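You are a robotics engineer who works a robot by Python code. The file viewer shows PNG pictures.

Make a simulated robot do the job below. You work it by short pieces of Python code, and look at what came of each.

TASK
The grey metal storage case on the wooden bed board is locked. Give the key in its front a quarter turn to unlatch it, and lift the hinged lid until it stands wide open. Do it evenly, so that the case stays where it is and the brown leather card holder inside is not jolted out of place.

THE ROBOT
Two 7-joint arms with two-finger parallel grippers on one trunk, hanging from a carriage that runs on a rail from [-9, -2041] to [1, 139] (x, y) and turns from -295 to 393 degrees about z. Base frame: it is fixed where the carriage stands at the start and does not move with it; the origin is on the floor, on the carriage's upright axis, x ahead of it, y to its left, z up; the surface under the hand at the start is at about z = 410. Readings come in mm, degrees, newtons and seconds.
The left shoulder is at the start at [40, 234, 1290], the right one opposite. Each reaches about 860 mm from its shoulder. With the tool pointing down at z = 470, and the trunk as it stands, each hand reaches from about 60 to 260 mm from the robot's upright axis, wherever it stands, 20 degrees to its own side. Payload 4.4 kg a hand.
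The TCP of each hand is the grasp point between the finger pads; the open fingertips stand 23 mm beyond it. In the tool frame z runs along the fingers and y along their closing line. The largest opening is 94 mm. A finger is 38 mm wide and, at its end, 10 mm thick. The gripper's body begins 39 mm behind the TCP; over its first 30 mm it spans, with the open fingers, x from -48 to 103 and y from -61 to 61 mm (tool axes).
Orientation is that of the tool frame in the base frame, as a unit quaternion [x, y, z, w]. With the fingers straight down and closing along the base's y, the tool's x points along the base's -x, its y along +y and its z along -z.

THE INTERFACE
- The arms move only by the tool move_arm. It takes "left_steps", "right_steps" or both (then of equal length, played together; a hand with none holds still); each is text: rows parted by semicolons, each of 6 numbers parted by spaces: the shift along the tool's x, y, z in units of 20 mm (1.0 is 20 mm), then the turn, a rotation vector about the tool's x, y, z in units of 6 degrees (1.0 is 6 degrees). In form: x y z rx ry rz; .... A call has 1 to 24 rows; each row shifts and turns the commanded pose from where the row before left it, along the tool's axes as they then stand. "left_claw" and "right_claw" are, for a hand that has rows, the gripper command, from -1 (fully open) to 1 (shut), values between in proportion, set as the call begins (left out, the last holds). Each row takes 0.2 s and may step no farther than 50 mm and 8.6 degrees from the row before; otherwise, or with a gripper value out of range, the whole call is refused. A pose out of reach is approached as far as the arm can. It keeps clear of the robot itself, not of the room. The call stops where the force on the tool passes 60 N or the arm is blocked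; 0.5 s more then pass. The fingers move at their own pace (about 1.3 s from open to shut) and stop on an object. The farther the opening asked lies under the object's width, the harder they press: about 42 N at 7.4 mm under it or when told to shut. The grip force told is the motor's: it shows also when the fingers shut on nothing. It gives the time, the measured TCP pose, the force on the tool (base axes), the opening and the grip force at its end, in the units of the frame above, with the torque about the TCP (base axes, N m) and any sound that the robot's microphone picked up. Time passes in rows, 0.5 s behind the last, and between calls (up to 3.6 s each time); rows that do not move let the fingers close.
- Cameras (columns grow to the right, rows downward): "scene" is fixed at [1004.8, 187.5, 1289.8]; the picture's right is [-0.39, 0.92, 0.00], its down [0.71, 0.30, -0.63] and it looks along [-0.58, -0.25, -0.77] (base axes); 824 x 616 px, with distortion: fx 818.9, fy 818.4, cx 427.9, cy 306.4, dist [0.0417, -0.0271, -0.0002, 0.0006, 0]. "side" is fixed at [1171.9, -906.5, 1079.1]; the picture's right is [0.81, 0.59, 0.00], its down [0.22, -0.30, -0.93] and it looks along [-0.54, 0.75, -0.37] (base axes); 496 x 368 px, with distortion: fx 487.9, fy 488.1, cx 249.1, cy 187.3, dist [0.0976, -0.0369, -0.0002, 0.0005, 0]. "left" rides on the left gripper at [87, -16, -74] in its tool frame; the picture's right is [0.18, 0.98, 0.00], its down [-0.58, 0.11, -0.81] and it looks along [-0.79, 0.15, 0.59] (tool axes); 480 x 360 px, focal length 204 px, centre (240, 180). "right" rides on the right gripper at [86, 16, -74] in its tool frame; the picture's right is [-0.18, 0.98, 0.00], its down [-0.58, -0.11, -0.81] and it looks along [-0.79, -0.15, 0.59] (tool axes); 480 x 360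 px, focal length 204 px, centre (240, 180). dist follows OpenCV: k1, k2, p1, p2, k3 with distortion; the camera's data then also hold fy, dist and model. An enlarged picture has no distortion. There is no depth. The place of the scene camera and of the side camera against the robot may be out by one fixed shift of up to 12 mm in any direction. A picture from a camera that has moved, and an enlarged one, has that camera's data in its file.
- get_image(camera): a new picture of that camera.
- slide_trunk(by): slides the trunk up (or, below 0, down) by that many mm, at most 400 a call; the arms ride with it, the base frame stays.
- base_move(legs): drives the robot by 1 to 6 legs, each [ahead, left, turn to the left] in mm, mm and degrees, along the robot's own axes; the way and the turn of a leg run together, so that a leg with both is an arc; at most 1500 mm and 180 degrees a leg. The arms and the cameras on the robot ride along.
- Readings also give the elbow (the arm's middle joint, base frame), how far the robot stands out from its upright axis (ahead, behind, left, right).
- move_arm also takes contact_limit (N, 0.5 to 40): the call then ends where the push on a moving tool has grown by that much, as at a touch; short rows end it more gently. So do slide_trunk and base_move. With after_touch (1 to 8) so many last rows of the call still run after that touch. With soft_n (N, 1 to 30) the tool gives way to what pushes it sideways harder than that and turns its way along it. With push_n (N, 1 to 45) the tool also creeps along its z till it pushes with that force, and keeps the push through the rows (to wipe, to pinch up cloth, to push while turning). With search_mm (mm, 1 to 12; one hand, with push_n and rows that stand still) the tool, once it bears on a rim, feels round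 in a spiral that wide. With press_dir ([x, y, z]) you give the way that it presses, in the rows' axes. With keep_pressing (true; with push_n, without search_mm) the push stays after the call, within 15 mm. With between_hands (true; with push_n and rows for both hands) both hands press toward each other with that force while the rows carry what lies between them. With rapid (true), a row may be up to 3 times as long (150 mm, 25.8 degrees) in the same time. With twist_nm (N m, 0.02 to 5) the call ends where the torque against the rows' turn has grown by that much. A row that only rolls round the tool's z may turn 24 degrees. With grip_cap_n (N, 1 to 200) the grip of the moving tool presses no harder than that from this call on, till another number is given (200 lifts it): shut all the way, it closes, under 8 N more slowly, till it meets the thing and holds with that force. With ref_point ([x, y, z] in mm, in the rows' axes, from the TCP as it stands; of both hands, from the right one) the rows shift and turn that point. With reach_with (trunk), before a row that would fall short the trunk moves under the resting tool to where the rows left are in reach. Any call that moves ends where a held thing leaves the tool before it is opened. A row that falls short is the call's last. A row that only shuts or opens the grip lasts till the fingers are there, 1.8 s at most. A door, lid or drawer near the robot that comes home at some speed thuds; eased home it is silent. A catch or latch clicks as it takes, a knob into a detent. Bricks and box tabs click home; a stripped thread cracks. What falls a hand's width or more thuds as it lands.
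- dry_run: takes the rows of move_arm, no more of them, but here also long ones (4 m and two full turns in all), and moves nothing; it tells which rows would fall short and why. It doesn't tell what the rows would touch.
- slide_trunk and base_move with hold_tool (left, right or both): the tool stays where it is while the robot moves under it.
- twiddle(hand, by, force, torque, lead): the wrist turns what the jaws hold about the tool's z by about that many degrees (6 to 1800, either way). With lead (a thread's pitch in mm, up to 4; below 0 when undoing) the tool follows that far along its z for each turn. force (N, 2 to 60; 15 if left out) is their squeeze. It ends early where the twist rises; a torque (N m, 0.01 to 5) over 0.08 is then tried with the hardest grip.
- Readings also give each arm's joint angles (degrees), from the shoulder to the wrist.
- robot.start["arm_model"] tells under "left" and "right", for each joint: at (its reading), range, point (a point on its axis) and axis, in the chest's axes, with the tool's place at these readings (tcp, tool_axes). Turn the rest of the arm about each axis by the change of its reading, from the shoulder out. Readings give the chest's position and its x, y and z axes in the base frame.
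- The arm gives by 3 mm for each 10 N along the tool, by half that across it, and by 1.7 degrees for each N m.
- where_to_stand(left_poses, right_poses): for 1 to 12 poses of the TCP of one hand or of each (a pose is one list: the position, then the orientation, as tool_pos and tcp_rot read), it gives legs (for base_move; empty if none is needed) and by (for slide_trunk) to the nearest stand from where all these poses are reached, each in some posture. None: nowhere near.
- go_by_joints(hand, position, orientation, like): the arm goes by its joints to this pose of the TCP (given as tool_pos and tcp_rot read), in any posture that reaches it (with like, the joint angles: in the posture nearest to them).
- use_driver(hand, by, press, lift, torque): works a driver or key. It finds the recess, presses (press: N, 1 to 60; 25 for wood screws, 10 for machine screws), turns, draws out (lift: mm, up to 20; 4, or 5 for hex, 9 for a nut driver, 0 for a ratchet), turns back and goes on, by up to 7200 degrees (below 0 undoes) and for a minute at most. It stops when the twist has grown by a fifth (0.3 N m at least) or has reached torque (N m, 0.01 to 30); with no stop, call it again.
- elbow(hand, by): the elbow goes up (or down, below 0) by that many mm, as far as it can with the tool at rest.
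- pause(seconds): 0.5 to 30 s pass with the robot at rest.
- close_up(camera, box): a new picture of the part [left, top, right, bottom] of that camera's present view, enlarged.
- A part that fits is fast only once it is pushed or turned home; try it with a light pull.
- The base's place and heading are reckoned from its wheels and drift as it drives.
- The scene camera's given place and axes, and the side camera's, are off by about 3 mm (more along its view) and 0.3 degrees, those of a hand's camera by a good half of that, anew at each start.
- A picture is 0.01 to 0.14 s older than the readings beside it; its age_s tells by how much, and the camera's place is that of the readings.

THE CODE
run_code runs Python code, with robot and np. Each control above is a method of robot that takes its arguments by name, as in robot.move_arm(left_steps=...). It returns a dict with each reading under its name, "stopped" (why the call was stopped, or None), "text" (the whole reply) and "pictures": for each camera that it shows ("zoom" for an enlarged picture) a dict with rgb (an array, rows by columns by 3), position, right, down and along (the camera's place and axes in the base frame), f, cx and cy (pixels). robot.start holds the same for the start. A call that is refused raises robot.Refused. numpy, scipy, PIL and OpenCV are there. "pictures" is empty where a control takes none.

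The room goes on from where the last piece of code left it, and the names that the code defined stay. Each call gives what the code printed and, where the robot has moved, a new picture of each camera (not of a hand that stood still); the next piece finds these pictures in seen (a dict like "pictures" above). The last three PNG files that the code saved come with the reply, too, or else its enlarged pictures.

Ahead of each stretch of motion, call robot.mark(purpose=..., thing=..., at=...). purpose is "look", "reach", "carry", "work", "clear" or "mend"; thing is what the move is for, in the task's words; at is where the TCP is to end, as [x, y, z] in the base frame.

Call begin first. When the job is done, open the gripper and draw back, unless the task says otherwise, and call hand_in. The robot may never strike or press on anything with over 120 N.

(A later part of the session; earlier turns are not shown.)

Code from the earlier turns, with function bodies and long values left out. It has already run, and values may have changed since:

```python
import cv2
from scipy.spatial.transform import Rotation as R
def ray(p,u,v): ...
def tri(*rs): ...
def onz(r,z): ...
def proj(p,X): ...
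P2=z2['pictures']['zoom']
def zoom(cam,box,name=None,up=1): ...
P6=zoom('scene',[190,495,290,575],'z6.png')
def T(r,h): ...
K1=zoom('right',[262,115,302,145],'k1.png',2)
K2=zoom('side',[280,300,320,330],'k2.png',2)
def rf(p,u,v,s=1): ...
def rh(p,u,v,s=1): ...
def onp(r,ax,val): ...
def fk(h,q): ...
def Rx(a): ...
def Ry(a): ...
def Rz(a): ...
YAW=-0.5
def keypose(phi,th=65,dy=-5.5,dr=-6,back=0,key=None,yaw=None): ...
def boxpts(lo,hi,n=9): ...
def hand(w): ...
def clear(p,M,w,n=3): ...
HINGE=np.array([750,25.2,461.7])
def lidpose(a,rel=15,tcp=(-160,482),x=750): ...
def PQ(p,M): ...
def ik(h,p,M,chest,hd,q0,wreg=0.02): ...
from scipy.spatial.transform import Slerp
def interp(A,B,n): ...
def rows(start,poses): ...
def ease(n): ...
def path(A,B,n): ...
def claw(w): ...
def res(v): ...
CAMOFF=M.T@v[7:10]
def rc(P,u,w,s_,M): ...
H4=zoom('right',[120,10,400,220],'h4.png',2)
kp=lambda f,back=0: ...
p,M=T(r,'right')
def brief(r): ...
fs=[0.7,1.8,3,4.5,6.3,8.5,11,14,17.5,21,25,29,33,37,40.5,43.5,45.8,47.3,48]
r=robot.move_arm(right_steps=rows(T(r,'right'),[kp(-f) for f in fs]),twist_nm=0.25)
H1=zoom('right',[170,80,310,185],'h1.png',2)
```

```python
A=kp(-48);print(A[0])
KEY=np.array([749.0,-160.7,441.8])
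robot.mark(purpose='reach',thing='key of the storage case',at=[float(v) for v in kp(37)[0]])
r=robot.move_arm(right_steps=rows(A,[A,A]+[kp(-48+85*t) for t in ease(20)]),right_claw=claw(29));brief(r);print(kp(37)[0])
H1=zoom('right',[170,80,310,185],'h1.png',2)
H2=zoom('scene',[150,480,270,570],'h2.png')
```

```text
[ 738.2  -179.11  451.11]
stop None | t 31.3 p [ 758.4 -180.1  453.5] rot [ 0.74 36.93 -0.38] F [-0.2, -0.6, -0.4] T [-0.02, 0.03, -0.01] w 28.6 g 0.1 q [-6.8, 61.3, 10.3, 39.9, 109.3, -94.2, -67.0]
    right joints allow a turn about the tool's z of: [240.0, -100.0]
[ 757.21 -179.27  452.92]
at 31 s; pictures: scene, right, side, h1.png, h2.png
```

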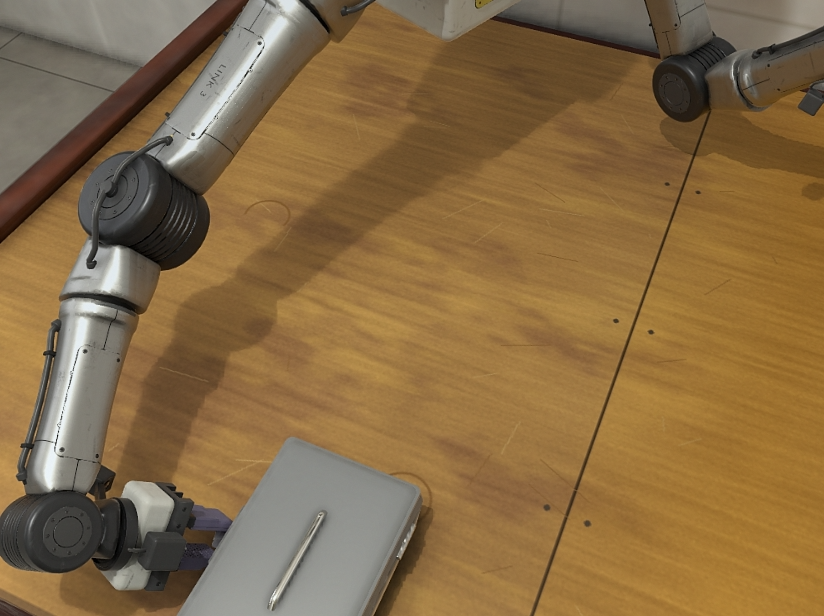

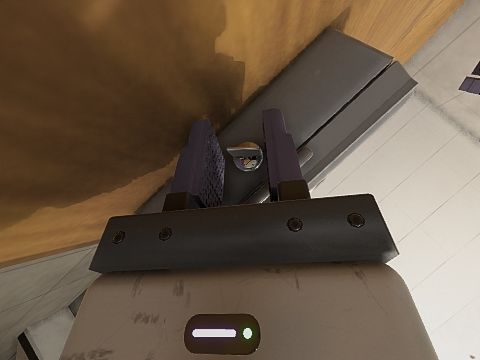

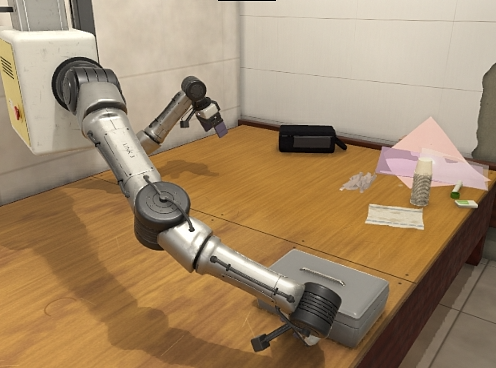

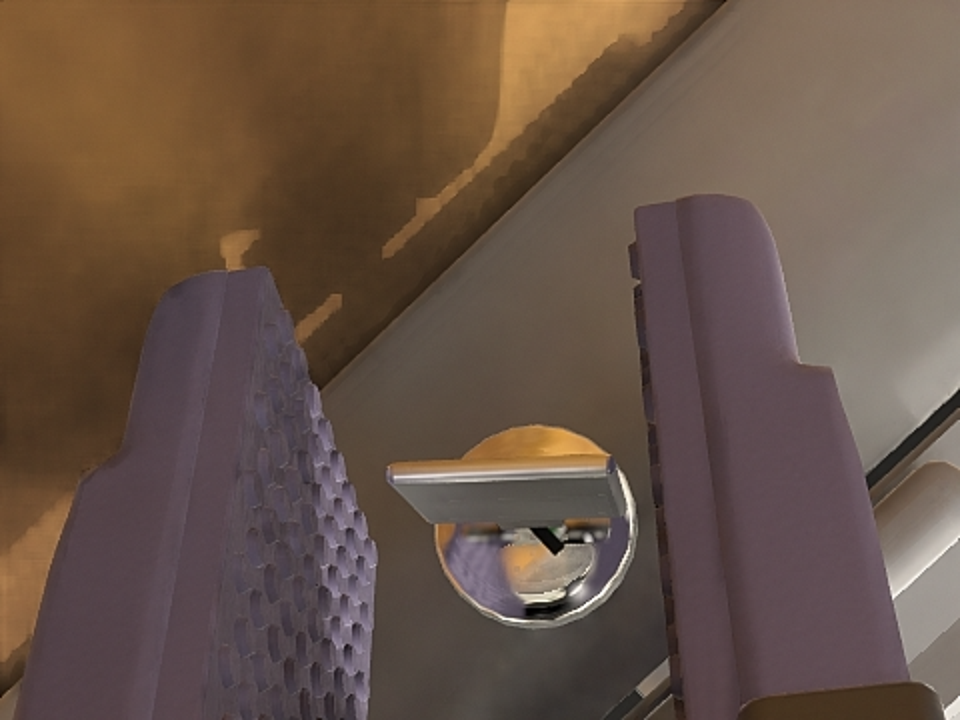

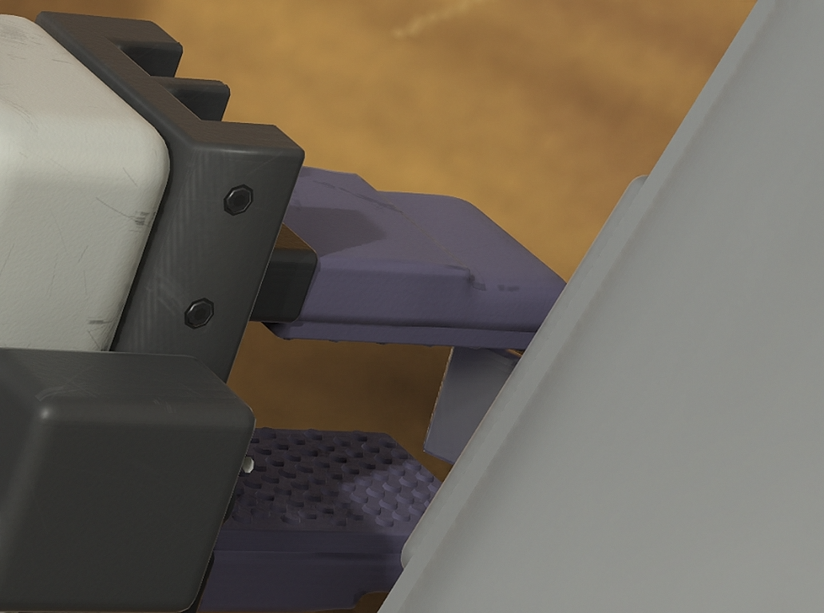

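```python
p,M=T(r,'right')
a,b=[onp(rc(H1,*uv,2,M),1,-170.1) for uv in[(388,473),(615,464)]]
print(a,b,M.T@(a-p),M.T@(b-p),np.degrees(np.arctan2(b[0]-a[0],b[2]-a[2])))
off=(M.T@((a+b)/2-p))[1]-0.3;print(off)
assert abs(off)<1.3
robot.mark(purpose='work',thing='key of the storage case',at=[float(v) for v in kp(-6)[0]])
r=robot.move_arm(right_steps='0 0 0 0 0 0; 0 0 0 0 0 0; 0 0 0 0 0 0; 0 0 0 0 0 0',right_claw=1,grip_cap_n=22);brief(r)
if 16<r['right_width']<23:
    fs=[36.3,34.8,32.5,29.5,26,22,18,14,10.5,7.3,4.5,2,0,-1.7,-3,-4,-4.8,-5.5,-6]
    r=robot.move_arm(right_steps=rows(kp(37),[kp(f) for f in fs]),twist_nm=0.25);brief(r)
H1=zoom('right',[170,80,310,185],'h1.png',2)
H2=zoom('scene',[150,480,270,570],'h2.png')
```

```text
[ 756.03 -170.1   434.53] [ 740.73 -170.1   448.48] [-0.18 -9.4  19.42] [-0.99 11.22 17.63] -47.640647415281364
0.6100606288875128
stop None | t 33.1 p [ 757.1 -180.   453.3] rot [ 0.84 37.11 -0.07] F [-2.3, -1.1, 2.0] T [0.03, 0.03, 0.06] w 20.7 g 20.1 q [-6.6, 61.3, 10.2, 39.7, 109.3, -94.5, -67.1]
    right joints allow a turn about the tool's z of: [240.0, -100.0]
stop None | t 37.2 p [ 747.6 -179.5  455.8] rot [ 0.09 -5.7   0.15] F [-0.7, -1.2, 0.8] T [-0.06, 0.13, 0.01] w 20.7 g 19.9 q [-44.5, 55.7, 34.2, 81.9, 91.8, -50.1, -61.3]
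    right joints allow a turn about the tool's z of: [240.0, -110.0]
at 37 s; pictures: scene, right, side, h1.png, h2.png
```

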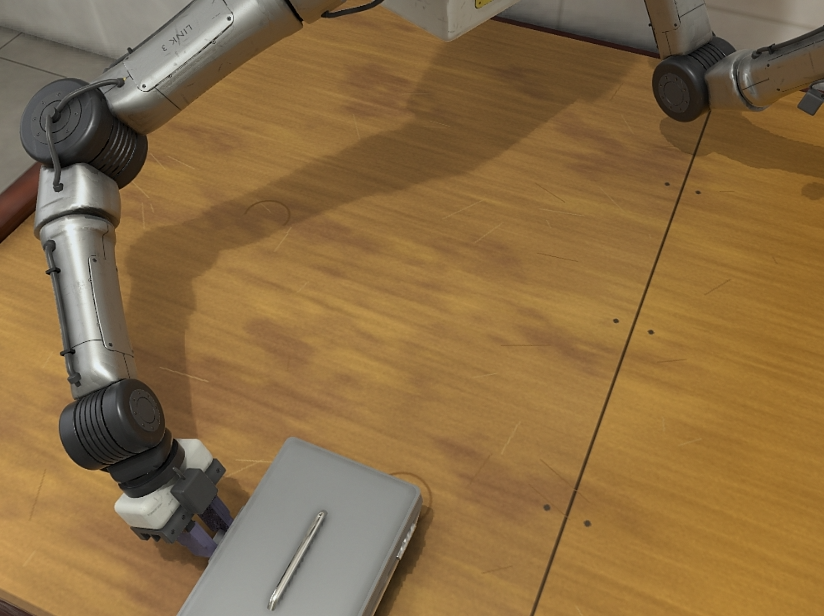

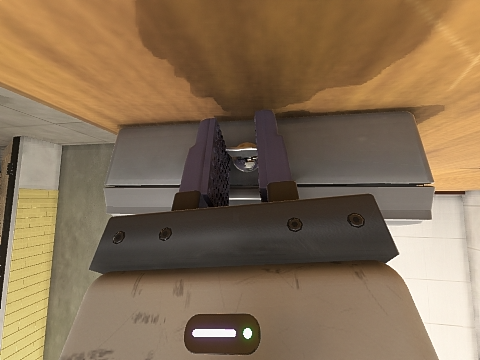

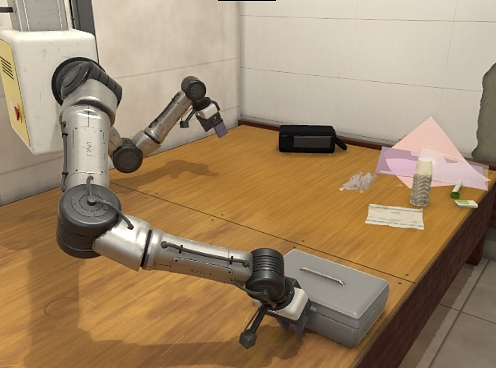

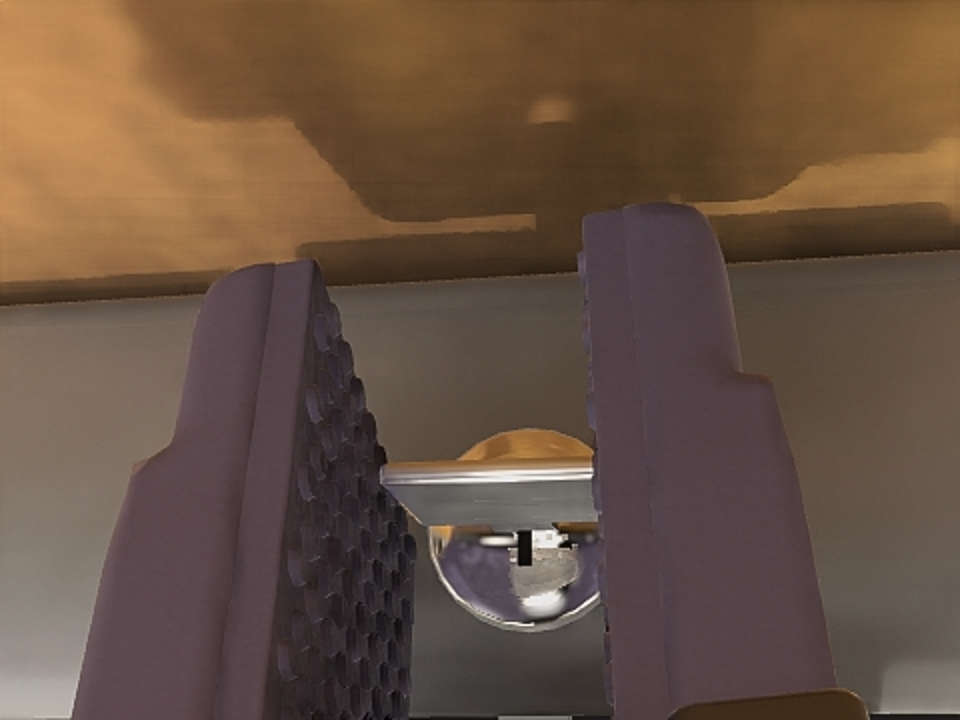

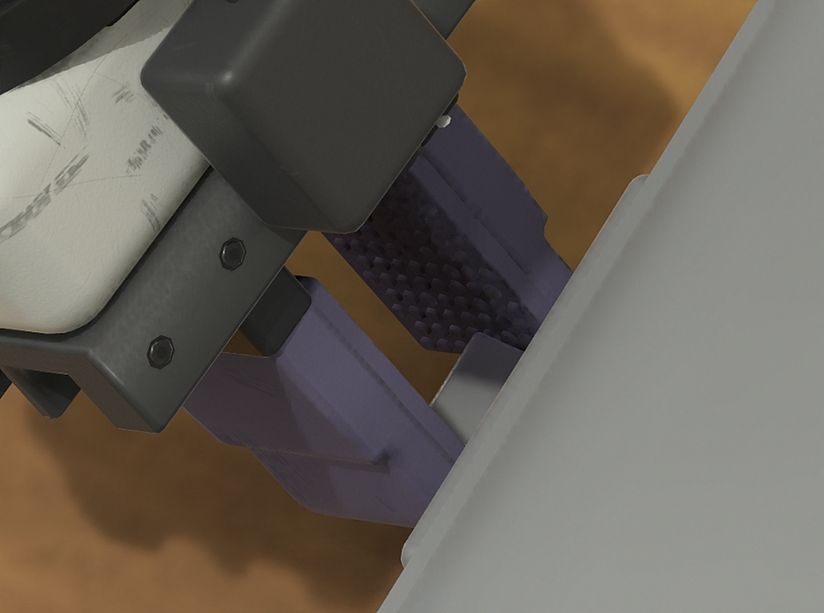

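```python
p,M=T(r,'right');M5=M
H5=zoom('right',[200,160,280,220],'h5.png',2)
H6=zoom('right',[90,90,450,360],'h6.png',2)
M4=R.from_quat([-0.683,0.689,0.169,0.172]).as_matrix()
def yz(r_,ys=(-152,-150,-146,-141.5,-138)):
    return np.array([onp(r_,1,y)[2] for y in ys]),round(onp(r_,1,-146)[0])
for n,uv in[('lip low',(420,350)),('lip up',(420,383)),('band1',(420,415)),('band2',(420,432))]: print('H4',n,yz(rc(H4,*uv,2,M4)))
for n,uv in[('lip low',(520,160)),('lip up',(620,78)),('seam',(900,303)),('band1',(800,82)),('band2',(900,60))]: print('K2',n,yz(rf(K2,*uv,2)))
print('lip front scene',[onz(rf(P6,*uv),471) for uv in[(400,137),(200,455)]],[onz(rh(K1,*uv,2),471) for uv in[(483,400),(490,650)]])
H7=zoom('scene',[370,480,450,590],'h7.png')
```

```text
H4 lip low (array([468.21, 467.18, 465.13, 462.82, 461.03]), 755)
H4 lip up (array([477.36, 476.44, 474.6 , 472.54, 470.93]), 756)
H4 band1 (array([486.12, 485.3 , 483.67, 481.83, 480.4 ]), 757)
H4 band2 (array([490.73, 489.96, 488.43, 486.71, 485.38]), 757)
K2 lip low (array([468.56, 466.94, 463.71, 460.08, 457.25]), 749)
K2 lip up (array([480.5 , 478.91, 475.74, 472.18, 469.41]), 758)
K2 seam (array([469.56, 467.95, 464.72, 461.09, 458.27]), 786)
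K2 band1 (array([486.98, 485.41, 482.28, 478.76, 476.02]), 775)
K2 band2 (array([492.82, 491.27, 488.17, 484.68, 481.97]), 784)
lip front scene [array([ 724.06, -150.78,  471.  ]), array([ 774.19, -151.41,  471.  ])] [array([ 737.57, -149.83,  471.  ]), array([ 776.46, -149.85,  471.  ])]
at 37 s; pictures: h5.png, h6.png, h7.png
```

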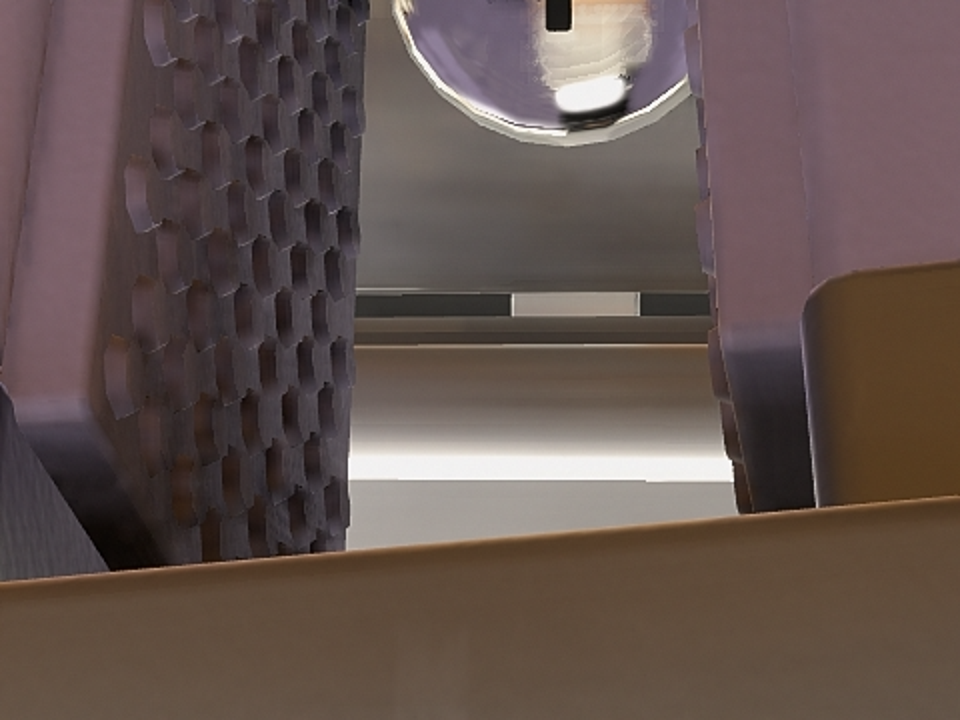

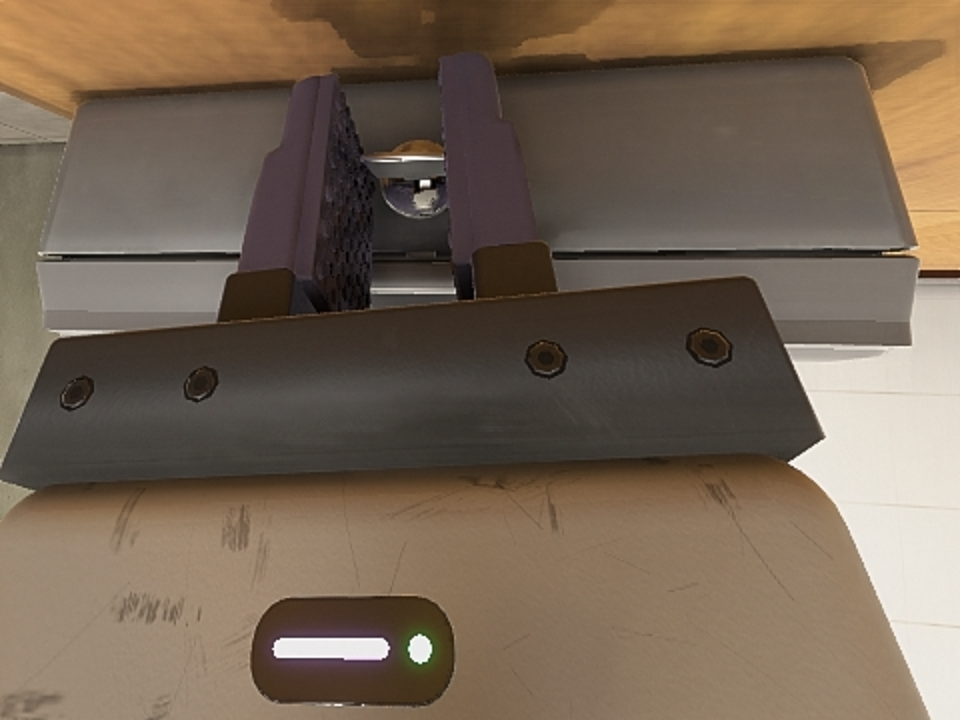

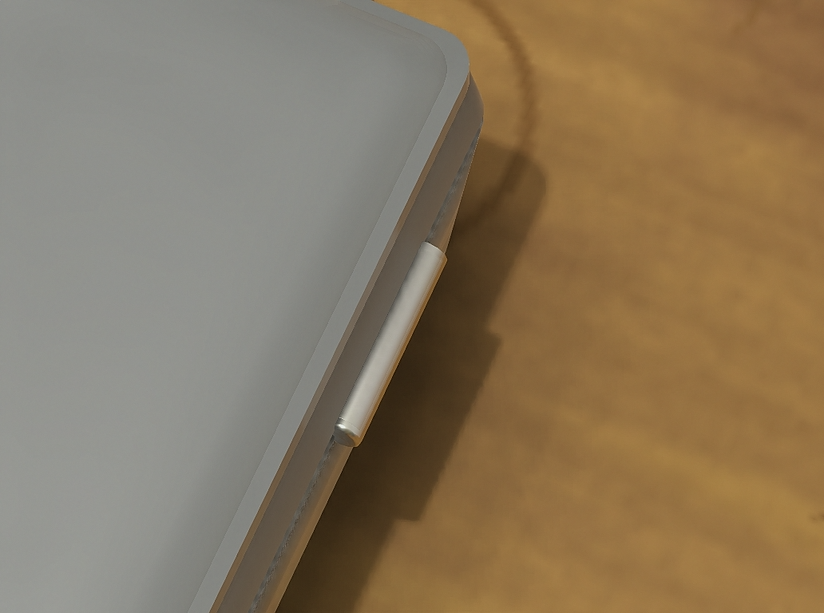

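```python
for n,uv in[('lock top',(565,138)),('base top',(560,291)),('lid bottom',(560,316)),('lip low',(560,345)),('lip up',(560,481))]: print(n,yz(rc(H5,*uv,2,M5)))
for n,uv in[('band1',(830,321)),('band2',(830,343)),('dome',(800,359)),('base top',(830,250)),('lid bot',(830,256)),('bottom',(700,62))]: print(n,yz(rc(H6,*uv,2,M5)))
print('hinge',[onz(rf(H7,*uv),462) for uv in[(346,435),(436,253)]])
OB={'board':([-370,-720,300],[890,1100,410]),'case':([629,-141.7,410],[872,22,462]),'lid':([629,-141.3,462],[872,22,487]),'dome':([635,-133,487],[866,14,491]),'lip':([714,-150.5,465],[784,-141,474.5]),'lock':([737.5,-145.7,430],[760,-141,453.3]),'key':([738,-170.5,440],[759.5,-146,443])}
def lp(rel,tip,w,a=0,x=749):
    # tip: (y,z) of the lower pad's end edge, with the lid shut
    c,s=np.cos(np.radians(rel)),np.sin(np.radians(rel))
    M=np.column_stack([[-1,0,0],[0,s,c],[0,c,-s]])
    p=np.array([x,*tip])-M@[0,-w/2,23]
    Q=Rz(YAW)@Rx(-a)
    return HINGE+Q@(p-HINGE),Q@M
for rel in(10,15,20,25):
    for x in(749,716):
        tip=(-143.3,464-7.2*np.tan(np.radians(rel)))
        P=lp(rel,tip,38,x=x);print(rel,x,np.round(tip,1),clear(*P,38,6),P[0]-162*P[1][:,2])
```

```text
lock top (array([453.23, 452.94, 452.37, 451.72, 451.21]), 750)
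base top (array([462.21, 462.05, 461.73, 461.36, 461.08]), 750)
lid bottom (array([463.67, 463.53, 463.24, 462.93, 462.68]), 750)
lip low (array([465.35, 465.24, 465.  , 464.74, 464.54]), 750)
lip up (array([473.21, 473.2 , 473.19, 473.18, 473.17]), 750)
band1 (array([478.96, 479.04, 479.19, 479.36, 479.5 ]), 650)
band2 (array([483.94, 484.08, 484.38, 484.71, 484.97]), 651)
dome (array([487.69, 487.89, 488.29, 488.74, 489.09]), 657)
base top (array([462.66, 462.51, 462.2 , 461.85, 461.58]), 649)
lid bot (array([464.05, 463.92, 463.65, 463.35, 463.11]), 649)
bottom (array([415.62, 414.79, 413.15, 411.3 , 409.85]), 676)
hinge [array([699.54,  24.84, 462.  ]), array([660.12,  25.82, 462.  ])]
10 749 [-143.3  462.7] [(-0.4, 'tip-1', 'lock'), (1.0, 'tip-1', 'lip'), (1.6, 'tip-1', 'case'), (1.8, 'tip-1', 'lid'), (9.8, 'tip1', 'dome'), (9.9, 'fin-1', 'key')] [ 745.97 -322.17  513.57]
10 716 [-143.3  462.7] [(0.9, 'tip-1', 'lip'), (1.3, 'tip-1', 'case'), (1.5, 'tip-1', 'lid'), (4.0, 'tip-1', 'lock'), (9.7, 'tip1', 'dome'), (10.6, 'fin-1', 'key')] [ 712.97 -321.88  513.57]
15 749 [-143.3  462.1] [(-0.1, 'tip-1', 'lock'), (0.9, 'tip-1', 'lip'), (1.4, 'tip-1', 'case'), (1.8, 'tip-1', 'lid'), (7.8, 'tip1', 'dome'), (9.4, 'tip-1', 'key')] [ 746.01 -317.06  528.3 ]
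15 716 [-143.3  462.1] [(0.9, 'tip-1', 'lip'), (1.1, 'tip-1', 'case'), (1.5, 'tip-1', 'lid'), (4.0, 'tip-1', 'lock'), (7.8, 'tip1', 'dome'), (10.4, 'tip-1', 'key')] [ 713.01 -316.77  528.3 ]
20 749 [-143.3  461.4] [(0.4, 'tip-1', 'lock'), (1.0, 'tip-1', 'lip'), (1.4, 'tip-1', 'case'), (1.9, 'tip-1', 'lid'), (6.1, 'tip1', 'dome'), (9.0, 'tip-1', 'key')] [ 746.07 -310.62  542.51]
20 716 [-143.3  461.4] [(1.0, 'tip-1', 'lip'), (1.1, 'tip-1', 'case'), (1.7, 'tip-1', 'lid'), (4.0, 'tip-1', 'lock'), (6.1, 'tip1', 'dome'), (10.0, 'tip-1', 'key')] [ 713.07 -310.34  542.51]
25 749 [-143.3  460.6] [(0.9, 'tip-1', 'lock'), (1.1, 'tip-1', 'lip'), (1.4, 'tip-1', 'case'), (2.3, 'tip-1', 'lid'), (4.1, 'tip1', 'dome'), (8.1, 'tip1', 'lid')] [ 746.14 -302.92  556.05]
25 716 [-143.3  460.6] [(1.1, 'tip-1', 'case'), (1.1, 'tip-1', 'lip'), (2.0, 'tip-1', 'lid'), (4.1, 'tip-1', 'lock'), (4.1, 'tip1', 'dome'), (8.1, 'tip1', 'lid')] [ 713.14 -302.63  556.05]
at 37 s; pictures: none, as the robot has not moved
```

```python
HINGE=np.array([750,24.6,462.3])
OB['lid']=([629,-141.3,463],[872,22,485]);OB['dome']=([635,-133,485],[866,14,489.5]);OB['lip']=([714,-150.4,465],[784,-141,473.4]);OB['lock']=([738,-145.7,430],[760,-141,447]);OB['lock2']=([741,-145.7,447],[757,-141,452.5])
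REL=20;W=33
G=lambda a:lp(REL,(-143.0,463.0),22,a,x=720)
print(G(0)[0],clear(*G(0),22,6));print(clear(*G(0),W,6))
A=kp(-6)
for amax in(100,110,120):
    seq=[kp(-6,40),(G(0)[0]+[0,-40,15],G(0)[1])]+[G(a) for a in range(0,amax+1,10)]
    print(amax,robot.dry_run(right_steps=rows(A,seq))['text'])
```

```text
[ 718.38 -160.58  481.2 ] [(-1.3, 'tip1', 'lid'), (-0.5, 'tip-1', 'lip'), (0.0, 'tip1', 'dome'), (1.2, 'tip-1', 'case'), (1.3, 'tip-1', 'lid'), (3.7, 'tip-1', 'lock2')]
[(0.1, 'tip1', 'dome'), (2.7, 'tip-1', 'case'), (2.9, 'tip-1', 'lock'), (3.6, 'tip-1', 'lock2'), (3.8, 'tip1', 'lid'), (4.8, 'tip-1', 'lip')]
100 every row is in reach
110 every row is in reach
120 every row is in reach
at 37 s; pictures: scene, side
```

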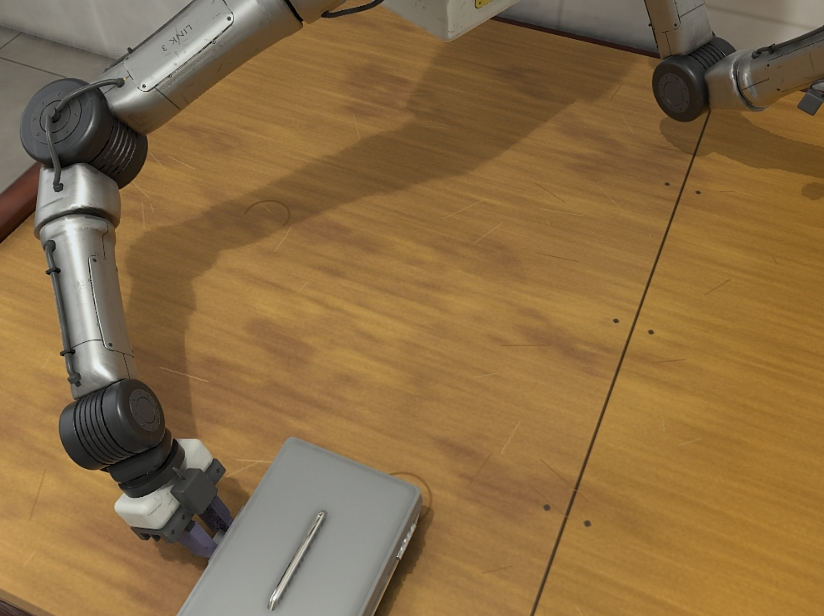

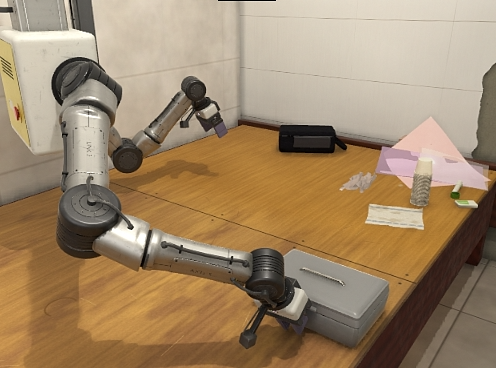

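```python
G=lambda a:lp(REL,(-143.0,463.0),23,a,x=720)
def sm(t): t=np.clip(t,0,1);return t*t*(3-2*t)
A=kp(-6);B=(G(0)[0]-16*G(0)[1][:,2],G(0)[1])
t0=A[0]+23*A[1][:,2];t3=B[0]+23*B[1][:,2]
t1=t0+[-3,-18,42];t2=t3+[0,-38,14]
sl=Slerp([0,1],R.from_matrix([A[1],B[1]]));N=21;ps=[]
for i in range(1,N+1):
    u=i/N;t=sm(u)*0.6+0.4*u
    tip=(1-t)**3*t0+3*t*(1-t)**2*t1+3*t*t*(1-t)*t2+t**3*t3
    w=np.clip((u-0.15)/0.8,0,1);Mi=sl(0.55*sm(w)+0.45*w).as_matrix()
    ps.append((tip-23*Mi[:,2],Mi))
cl=[clear(*x,34,1)[0] for x in ps];print(cl)
rr=rows(A,[A,A]+ps);mx=max(np.linalg.norm([float(v) for v in s.split()][3:])*6 for s in rr.split(';'));print(mx)
assert min(c[0] for c in cl)>3 and mx<8.5
robot.mark(purpose='reach',thing='hinged lid of the storage case',at=[float(v) for v in G(0)[0]])
r=robot.move_arm(right_steps=rr,right_claw=claw(34));brief(r);print(B[0],r['right_elbow'])
H1=zoom('right',[150,60,330,195],'h1.png',2)
H2=zoom('scene',[170,470,290,560],'h2.png')
H3=zoom('side',[250,275,330,335],'h3.png',2)
```

```text
[(5.9, 'tip1', 'key'), (6.0, 'tip1', 'key'), (7.2, 'tip1', 'key'), (8.6, 'tip-1', 'lip'), (7.5, 'tip1', 'lip'), (8.4, 'tip1', 'lip'), (11.3, 'tip1', 'lip'), (16.4, 'tip1', 'lip'), (20.8, 'tip1', 'lid'), (23.8, 'tip1', 'lid'), (26.5, 'tip1', 'lid'), (28.1, 'tip1', 'lid'), (28.5, 'tip-1', 'lip'), (27.2, 'tip-1', 'key'), (24.6, 'tip-1', 'key'), (21.8, 'tip-1', 'key'), (18.9, 'tip-1', 'key'), (16.1, 'tip-1', 'key'), (13.9, 'tip-1', 'key'), (11.8, 'tip-1', 'key'), (9.4, 'tip-1', 'lip')]
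7.669004644280769
stop None | t 42.7 p [ 718.9 -174.5  487.4] rot [ 32.23  70.19 -58.86] F [-1.1, -0.7, 0.6] T [0.0, 0.01, 0.01] w 33.6 g 0.1 q [-38.3, 42.6, 40.9, 75.5, 132.7, -58.9, -6.2]
    right joints allow a turn about the tool's z of: [190.0, -170.0]
[ 718.25 -175.45  487.15] [428.6, -446.7, 643.5]
at 43 s; pictures: scene, right, side, h1.png, h2.png, h3.png
```

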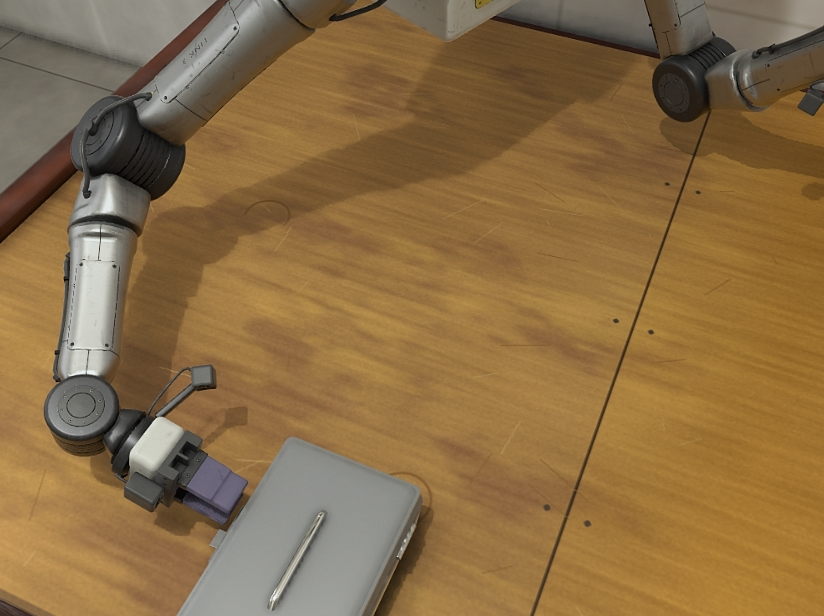

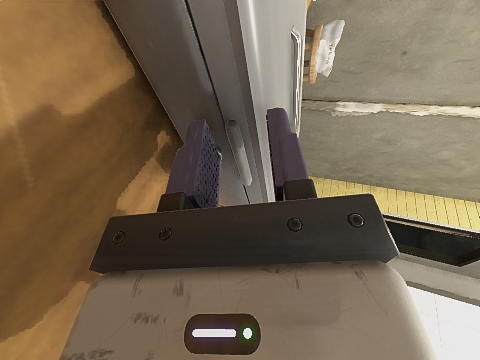

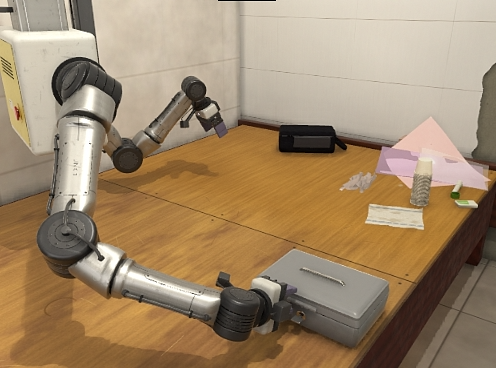

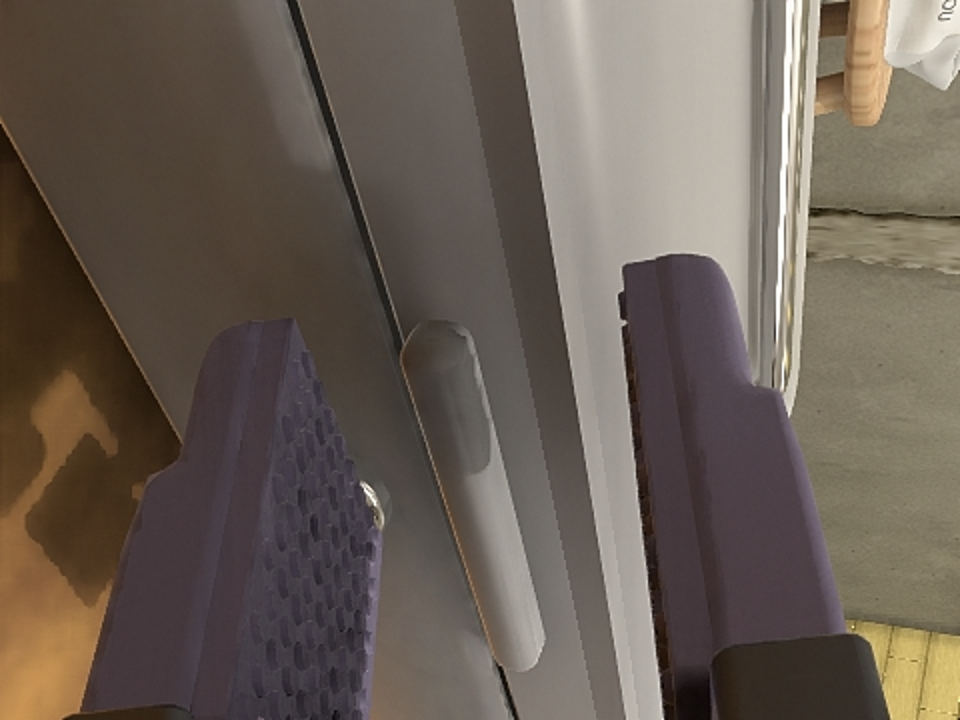

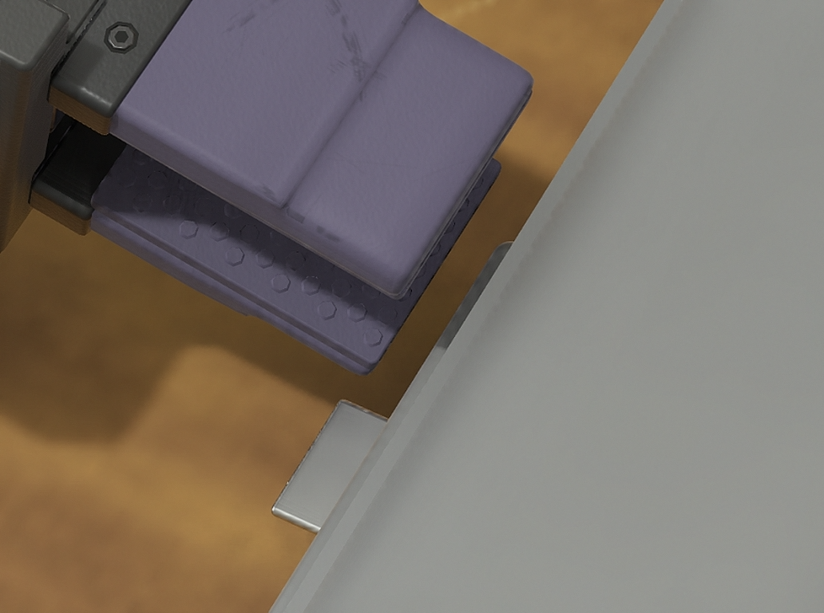

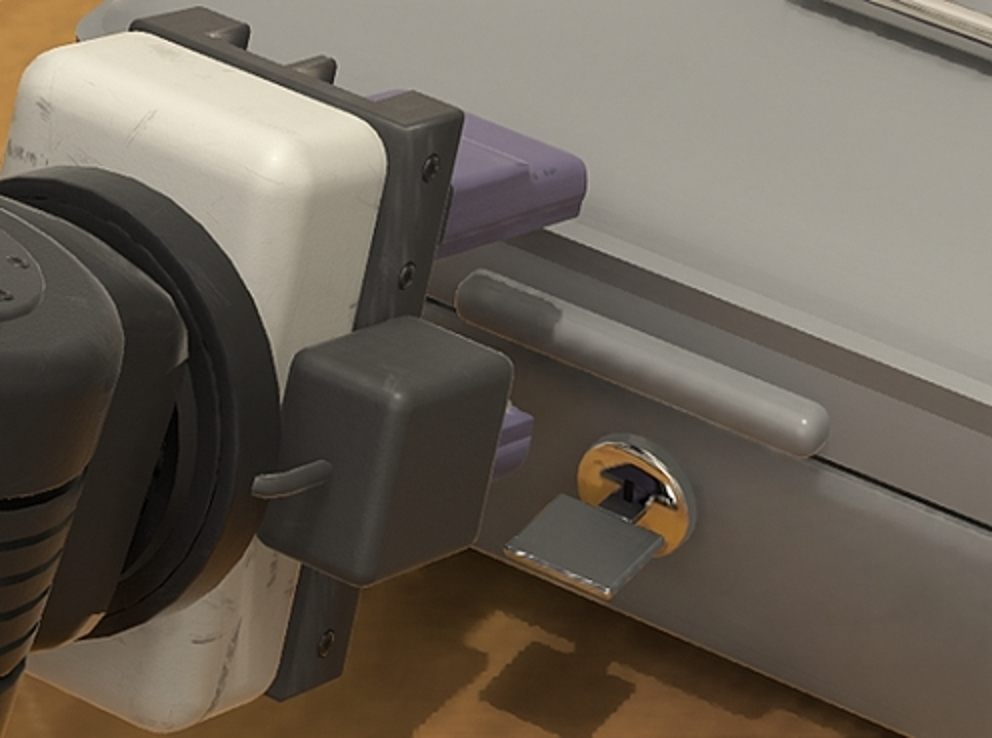

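```python
p,M=T(r,'right')
for n,uv,z in[('seam mid',(362,228),462.2),('seam mid',(508,700),462.2),('band1',(512,300),479.3),('band2',(560,300),484.7),('lip low',(440,490),465.6),('lip up',(508,490),473)]: print(n,onz(rc(H1,*uv,2,M),z),yz(rc(H1,*uv,2,M)))
lowtip=p+M@[-19,-17.8,23];print('low tip',lowtip,onz(rf(H2,371,371),lowtip[2]))
uptip=p+M@[-19,17.8,23];print('up tip',uptip,onz(rf(H2,402,298),uptip[2]),tri(rf(H2,402,298),rf(H3,580,217,2)))
print('lid edge',onz(rf(H2,450,325),484.8),'lip',onz(rf(H2,466,295),470))
print(np.degrees(R.from_matrix(B[1]@M.T).as_rotvec()))
```

```text
seam mid [ 703.75 -139.13  462.2 ] (array([470.72, 469.4 , 466.75, 463.77, 461.45]), 699)
seam mid [ 808.73 -140.43  462.2 ] (array([469.96, 468.62, 465.94, 462.92, 460.57]), 799)
band1 [ 713.62 -138.25  479.3 ] (array([485.98, 485.01, 483.07, 480.88, 479.18]), 707)
band2 [ 714.74 -136.32  484.7 ] (array([491.34, 490.5 , 488.8 , 486.9 , 485.41]), 707)
lip low [ 742.16 -145.55  465.6 ] (array([469.93, 468.59, 465.9 , 462.88, 460.53]), 742)
lip up [ 747.49 -139.39  473.  ] (array([480.  , 478.89, 476.67, 474.17, 472.23]), 740)
low tip [ 738.   -159.05  462.84] [ 738.87 -161.3   462.84]
up tip [ 738.27 -147.09  496.37] [ 737.46 -149.2   496.37] (array([ 738.5 , -148.98,  495.86]), [1.1783302173578092, 1.1783302173577521])
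lid edge [ 734.58 -144.94  484.8 ] lip [ 724.41 -151.37  470.  ]
[-0.37 -0.21  0.19]
at 43 s; pictures: none, as the robot has not moved
```

```python
print([2*proj(H1,p+M@[18.9,s*17.8,22.7]-M@CAMOFF) for s in(-1,1)])
Hp=(H1,M)
r=robot.move_arm(right_steps=rows(B,path(B,G(0),6)),contact_limit=3);brief(r);print(G(0)[0])
H1=zoom('right',[180,90,300,180],'h1.png',2)
H2=zoom('scene',[190,470,290,545],'h2.png')
H3=zoom('side',[275,280,323,316],'h3.png',2)
```

```text
[array([287.3 , 312.16]), array([619.32, 259.56])]
stop stopped in row 6 (right hand): the force on the tool changed by as much as was asked; the commanded pose now lies on the row's line, as far along as the tool got | t 44.4 p [ 719.1 -166.2  483.8] rot [ 32.37  69.96 -58.79] F [-0.2, 0.0, -0.3] T [0.03, -0.01, 0.0] w 33.7 g 0.0 q [-36.9, 42.7, 39.7, 75.4, 132.0, -58.0, -5.8]
    right joints allow a turn about the tool's z of: [190.0, -170.0]
    stopped in row 6 (right hand): the force on the tool changed by as much as was asked; the commanded pose now lies on the row's line, as far along as the tool got
[ 718.38 -160.41  481.67]
at 44 s; pictures: scene, right, side, h1.png, h2.png, h3.png
```

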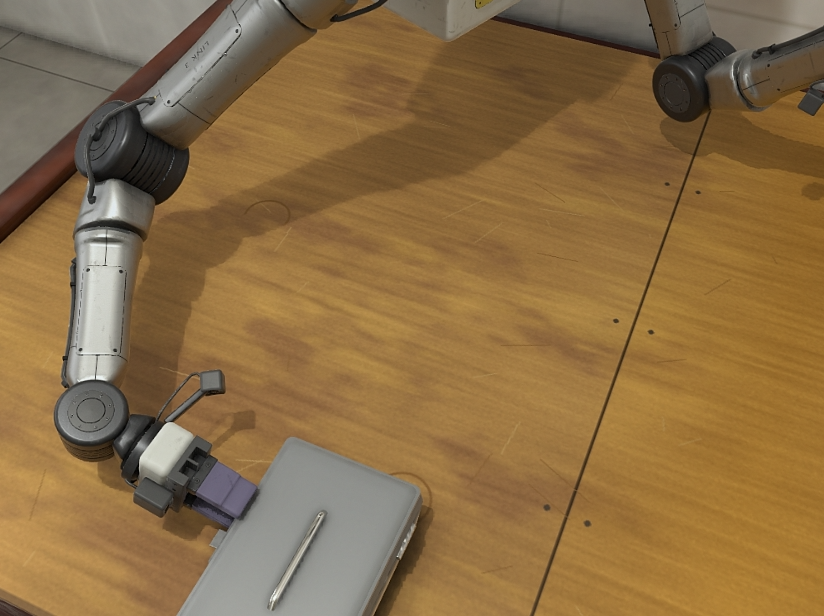

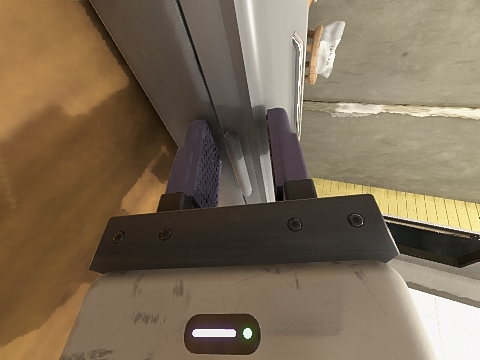

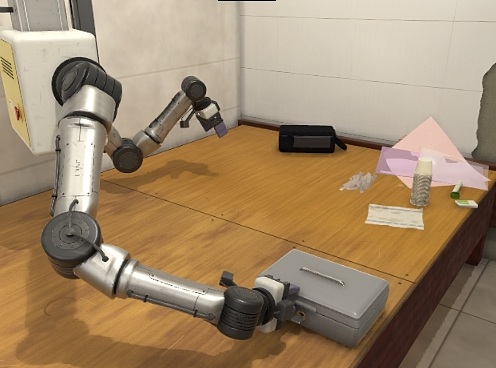

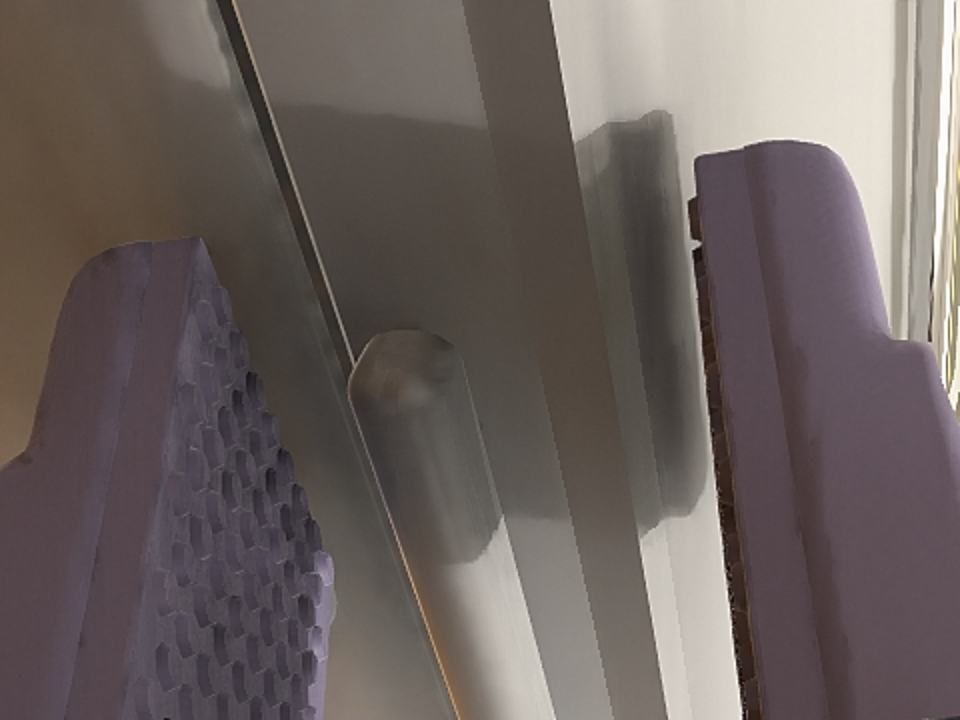

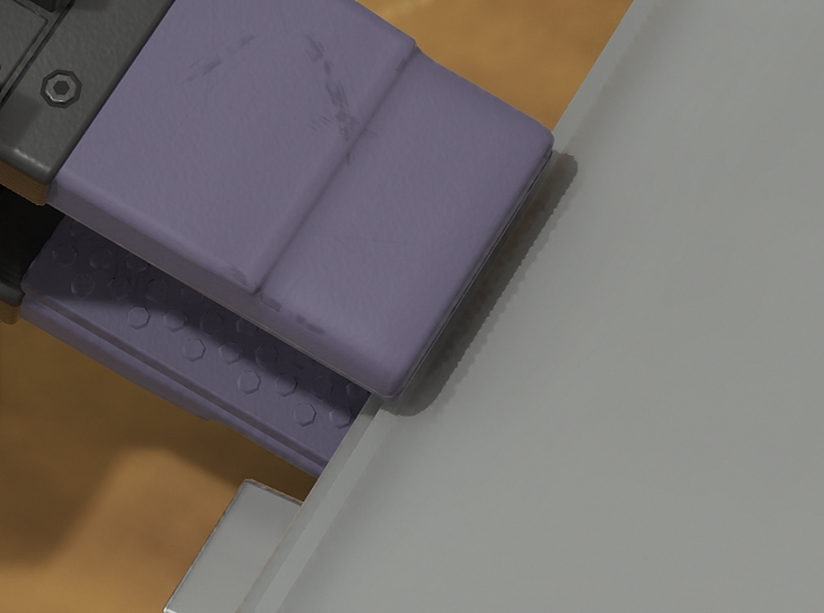

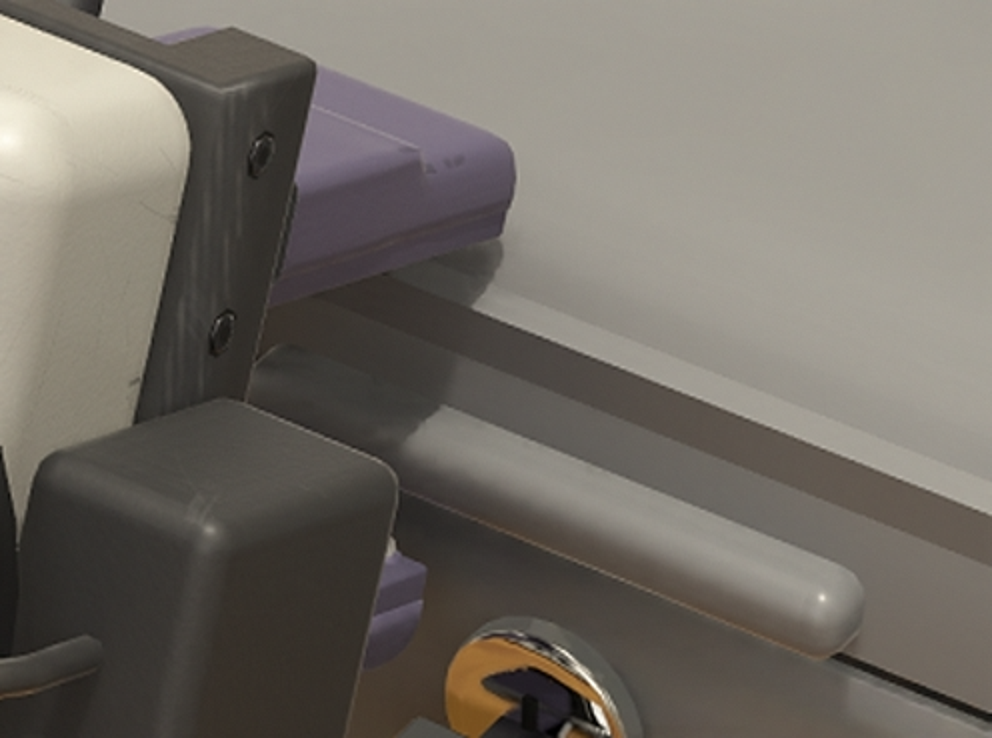

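```python
p,M=T(r,'right')
lowtip=p+M@[-19,-17.8,22.7];uptip=p+M@[-19,17.8,22.7];print(lowtip,uptip)
print('side tips',onp(rf(H3,424,567,2),1,lowtip[1]),onp(rf(H3,501,236,2),1,uptip[1]))
for n,uv in[('lip low',(600,568)),('lip up',(600,468)),('seam',(900,682)),('band1',(600,396)),('band2',(600,357)),('dome start',(600,322))]: print('side',n,yz(rf(H3,*uv,2)))
print('hand tips',[onp(rc(H1,*uv,2,M),1,t[1]) for uv,t in[((200,238),lowtip),((696,157),uptip)]])
for n,uv in[('lip low',(400,555)),('lip up',(505,520)),('seam',(300,228)),('band1',(522,280)),('band2',(599,280)),('dome start',(632,280))]: print('hand',n,yz(rc(H1,*uv,2,M)))
print('scene tip',onz(rf(H2,398,402),uptip[2]),'edge',[onz(rf(H2,*uv),485.5) for uv in[(335,452),(590,70)]],'dome start',onz(rf(H2,325,502),485.5))
Hc=zoom('scene',[160,410,440,616])
a=cv2.cvtColor(P2['rgb'],cv2.COLOR_RGB2GRAY).astype(np.float32);b=cv2.cvtColor(Hc['rgb'],cv2.COLOR_RGB2GRAY).astype(np.float32)
def shift(a,b,box,m=25):
    x0,y0,x1,y1=box;res=cv2.matchTemplate(b[y0-m:y1+m,x0-m:x1+m],a[y0:y1,x0:x1],cv2.TM_CCOEFF_NORMED);_,s,_,l=cv2.minMaxLoc(res);return np.array(l)-m,round(s,3)
print(shift(a,b,(430,285,510,380)),shift(a,b,(350,65,430,130)),'px; 2.7 px per mm')
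```

```text
[ 738.31 -151.04  459.42] [ 738.44 -139.08  492.95]
side tips [ 739.32 -151.04  459.3 ] [ 739.89 -139.08  492.83]
side lip low (array([468.45, 466.84, 463.61, 459.97, 457.15]), 757)
side lip up (array([480.19, 478.61, 475.44, 471.87, 469.1 ]), 756)
side seam (array([469.28, 467.66, 464.44, 460.81, 457.98]), 791)
side band1 (array([488.58, 487.02, 483.9 , 480.38, 477.65]), 756)
side band2 (array([493.11, 491.56, 488.46, 484.97, 482.26]), 756)
side dome start (array([497.16, 495.62, 492.54, 489.08, 486.38]), 755)
hand tips [array([ 698.8 , -151.04,  462.08]), array([ 699.01, -139.08,  494.68])]
hand lip low (array([470.04, 468.61, 465.75, 462.53, 460.02]), 738)
hand lip up (array([480.68, 479.53, 477.22, 474.62, 472.6 ]), 731)
hand seam (array([471.14, 469.73, 466.93, 463.77, 461.32]), 702)
hand band1 (array([486.5 , 485.5 , 483.49, 481.24, 479.48]), 705)
hand band2 (array([491.84, 490.98, 489.25, 487.31, 485.8 ]), 704)
hand dome start (array([494.06, 493.26, 491.65, 489.84, 488.43]), 704)
scene tip [ 737.66 -138.24  492.95] edge [array([ 744.19, -145.07,  485.5 ]), array([ 684.98, -142.54,  485.5 ])] dome start [ 750.45 -142.67  485.5 ]
(array([ 0, -1]), 0.726) (array([0, 0]), 0.951) px; 2.7 px per mm
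at 44 s; pictures: 082_zoom.png
```

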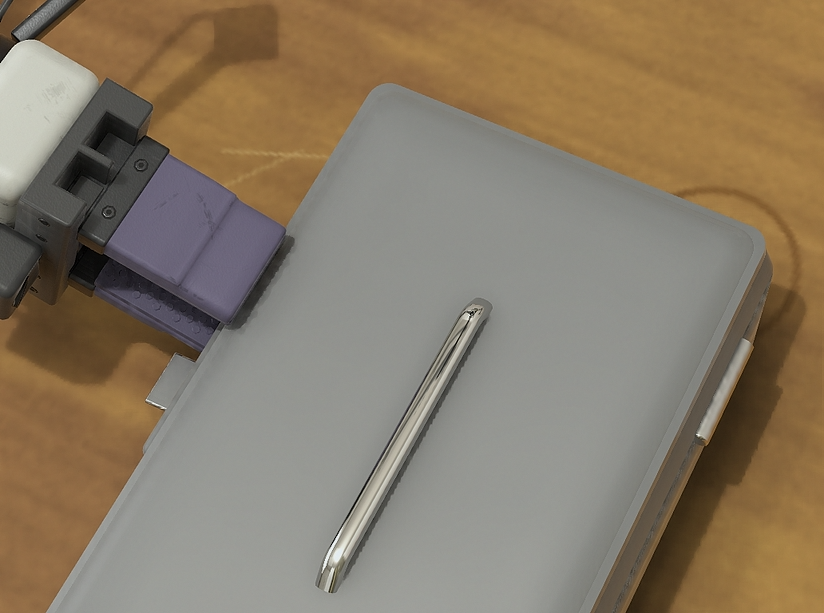

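```python
OB['dome']=([633,-138,485],[868,18,491])
REL=12
G=lambda a:lp(REL,(-143.3,463.8),27,a,x=720)
A=T(r,'right');ps=path(A,G(0),7)
print([clear(*x,39,2) for x in ps[-1:]])
r=robot.move_arm(right_steps=rows(A,ps),right_claw=claw(39),contact_limit=3);brief(r);print(G(0)[0])
H1=zoom('right',[180,90,300,180],'h1.png',2)
H3=zoom('side',[275,280,323,316],'h3.png',2)
p,M=T(r,'right');print(p+M@[0,-13.5,22.7],p+M@[0,13.5,22.7])
```

```text
[[(1.5, 'tip-1', 'lock'), (2.4, 'tip-1', 'case')]]
stop None | t 46.0 p [ 718.7 -161.6  481.8] rot [ 38.08  74.06 -54.69] F [0.6, -1.5, 0.0] T [-0.06, 0.0, 0.0] w 38.8 g 0.0 q [-31.9, 39.8, 40.4, 71.5, 135.1, -63.0, -10.5]
    right joints allow a turn about the tool's z of: [190.0, -170.0]
[ 718.36 -162.72  481.79]
[ 718.95 -142.31  463.76] [ 719.07 -136.54  490.14]
at 46 s; pictures: scene, right, side, h1.png, h3.png
```

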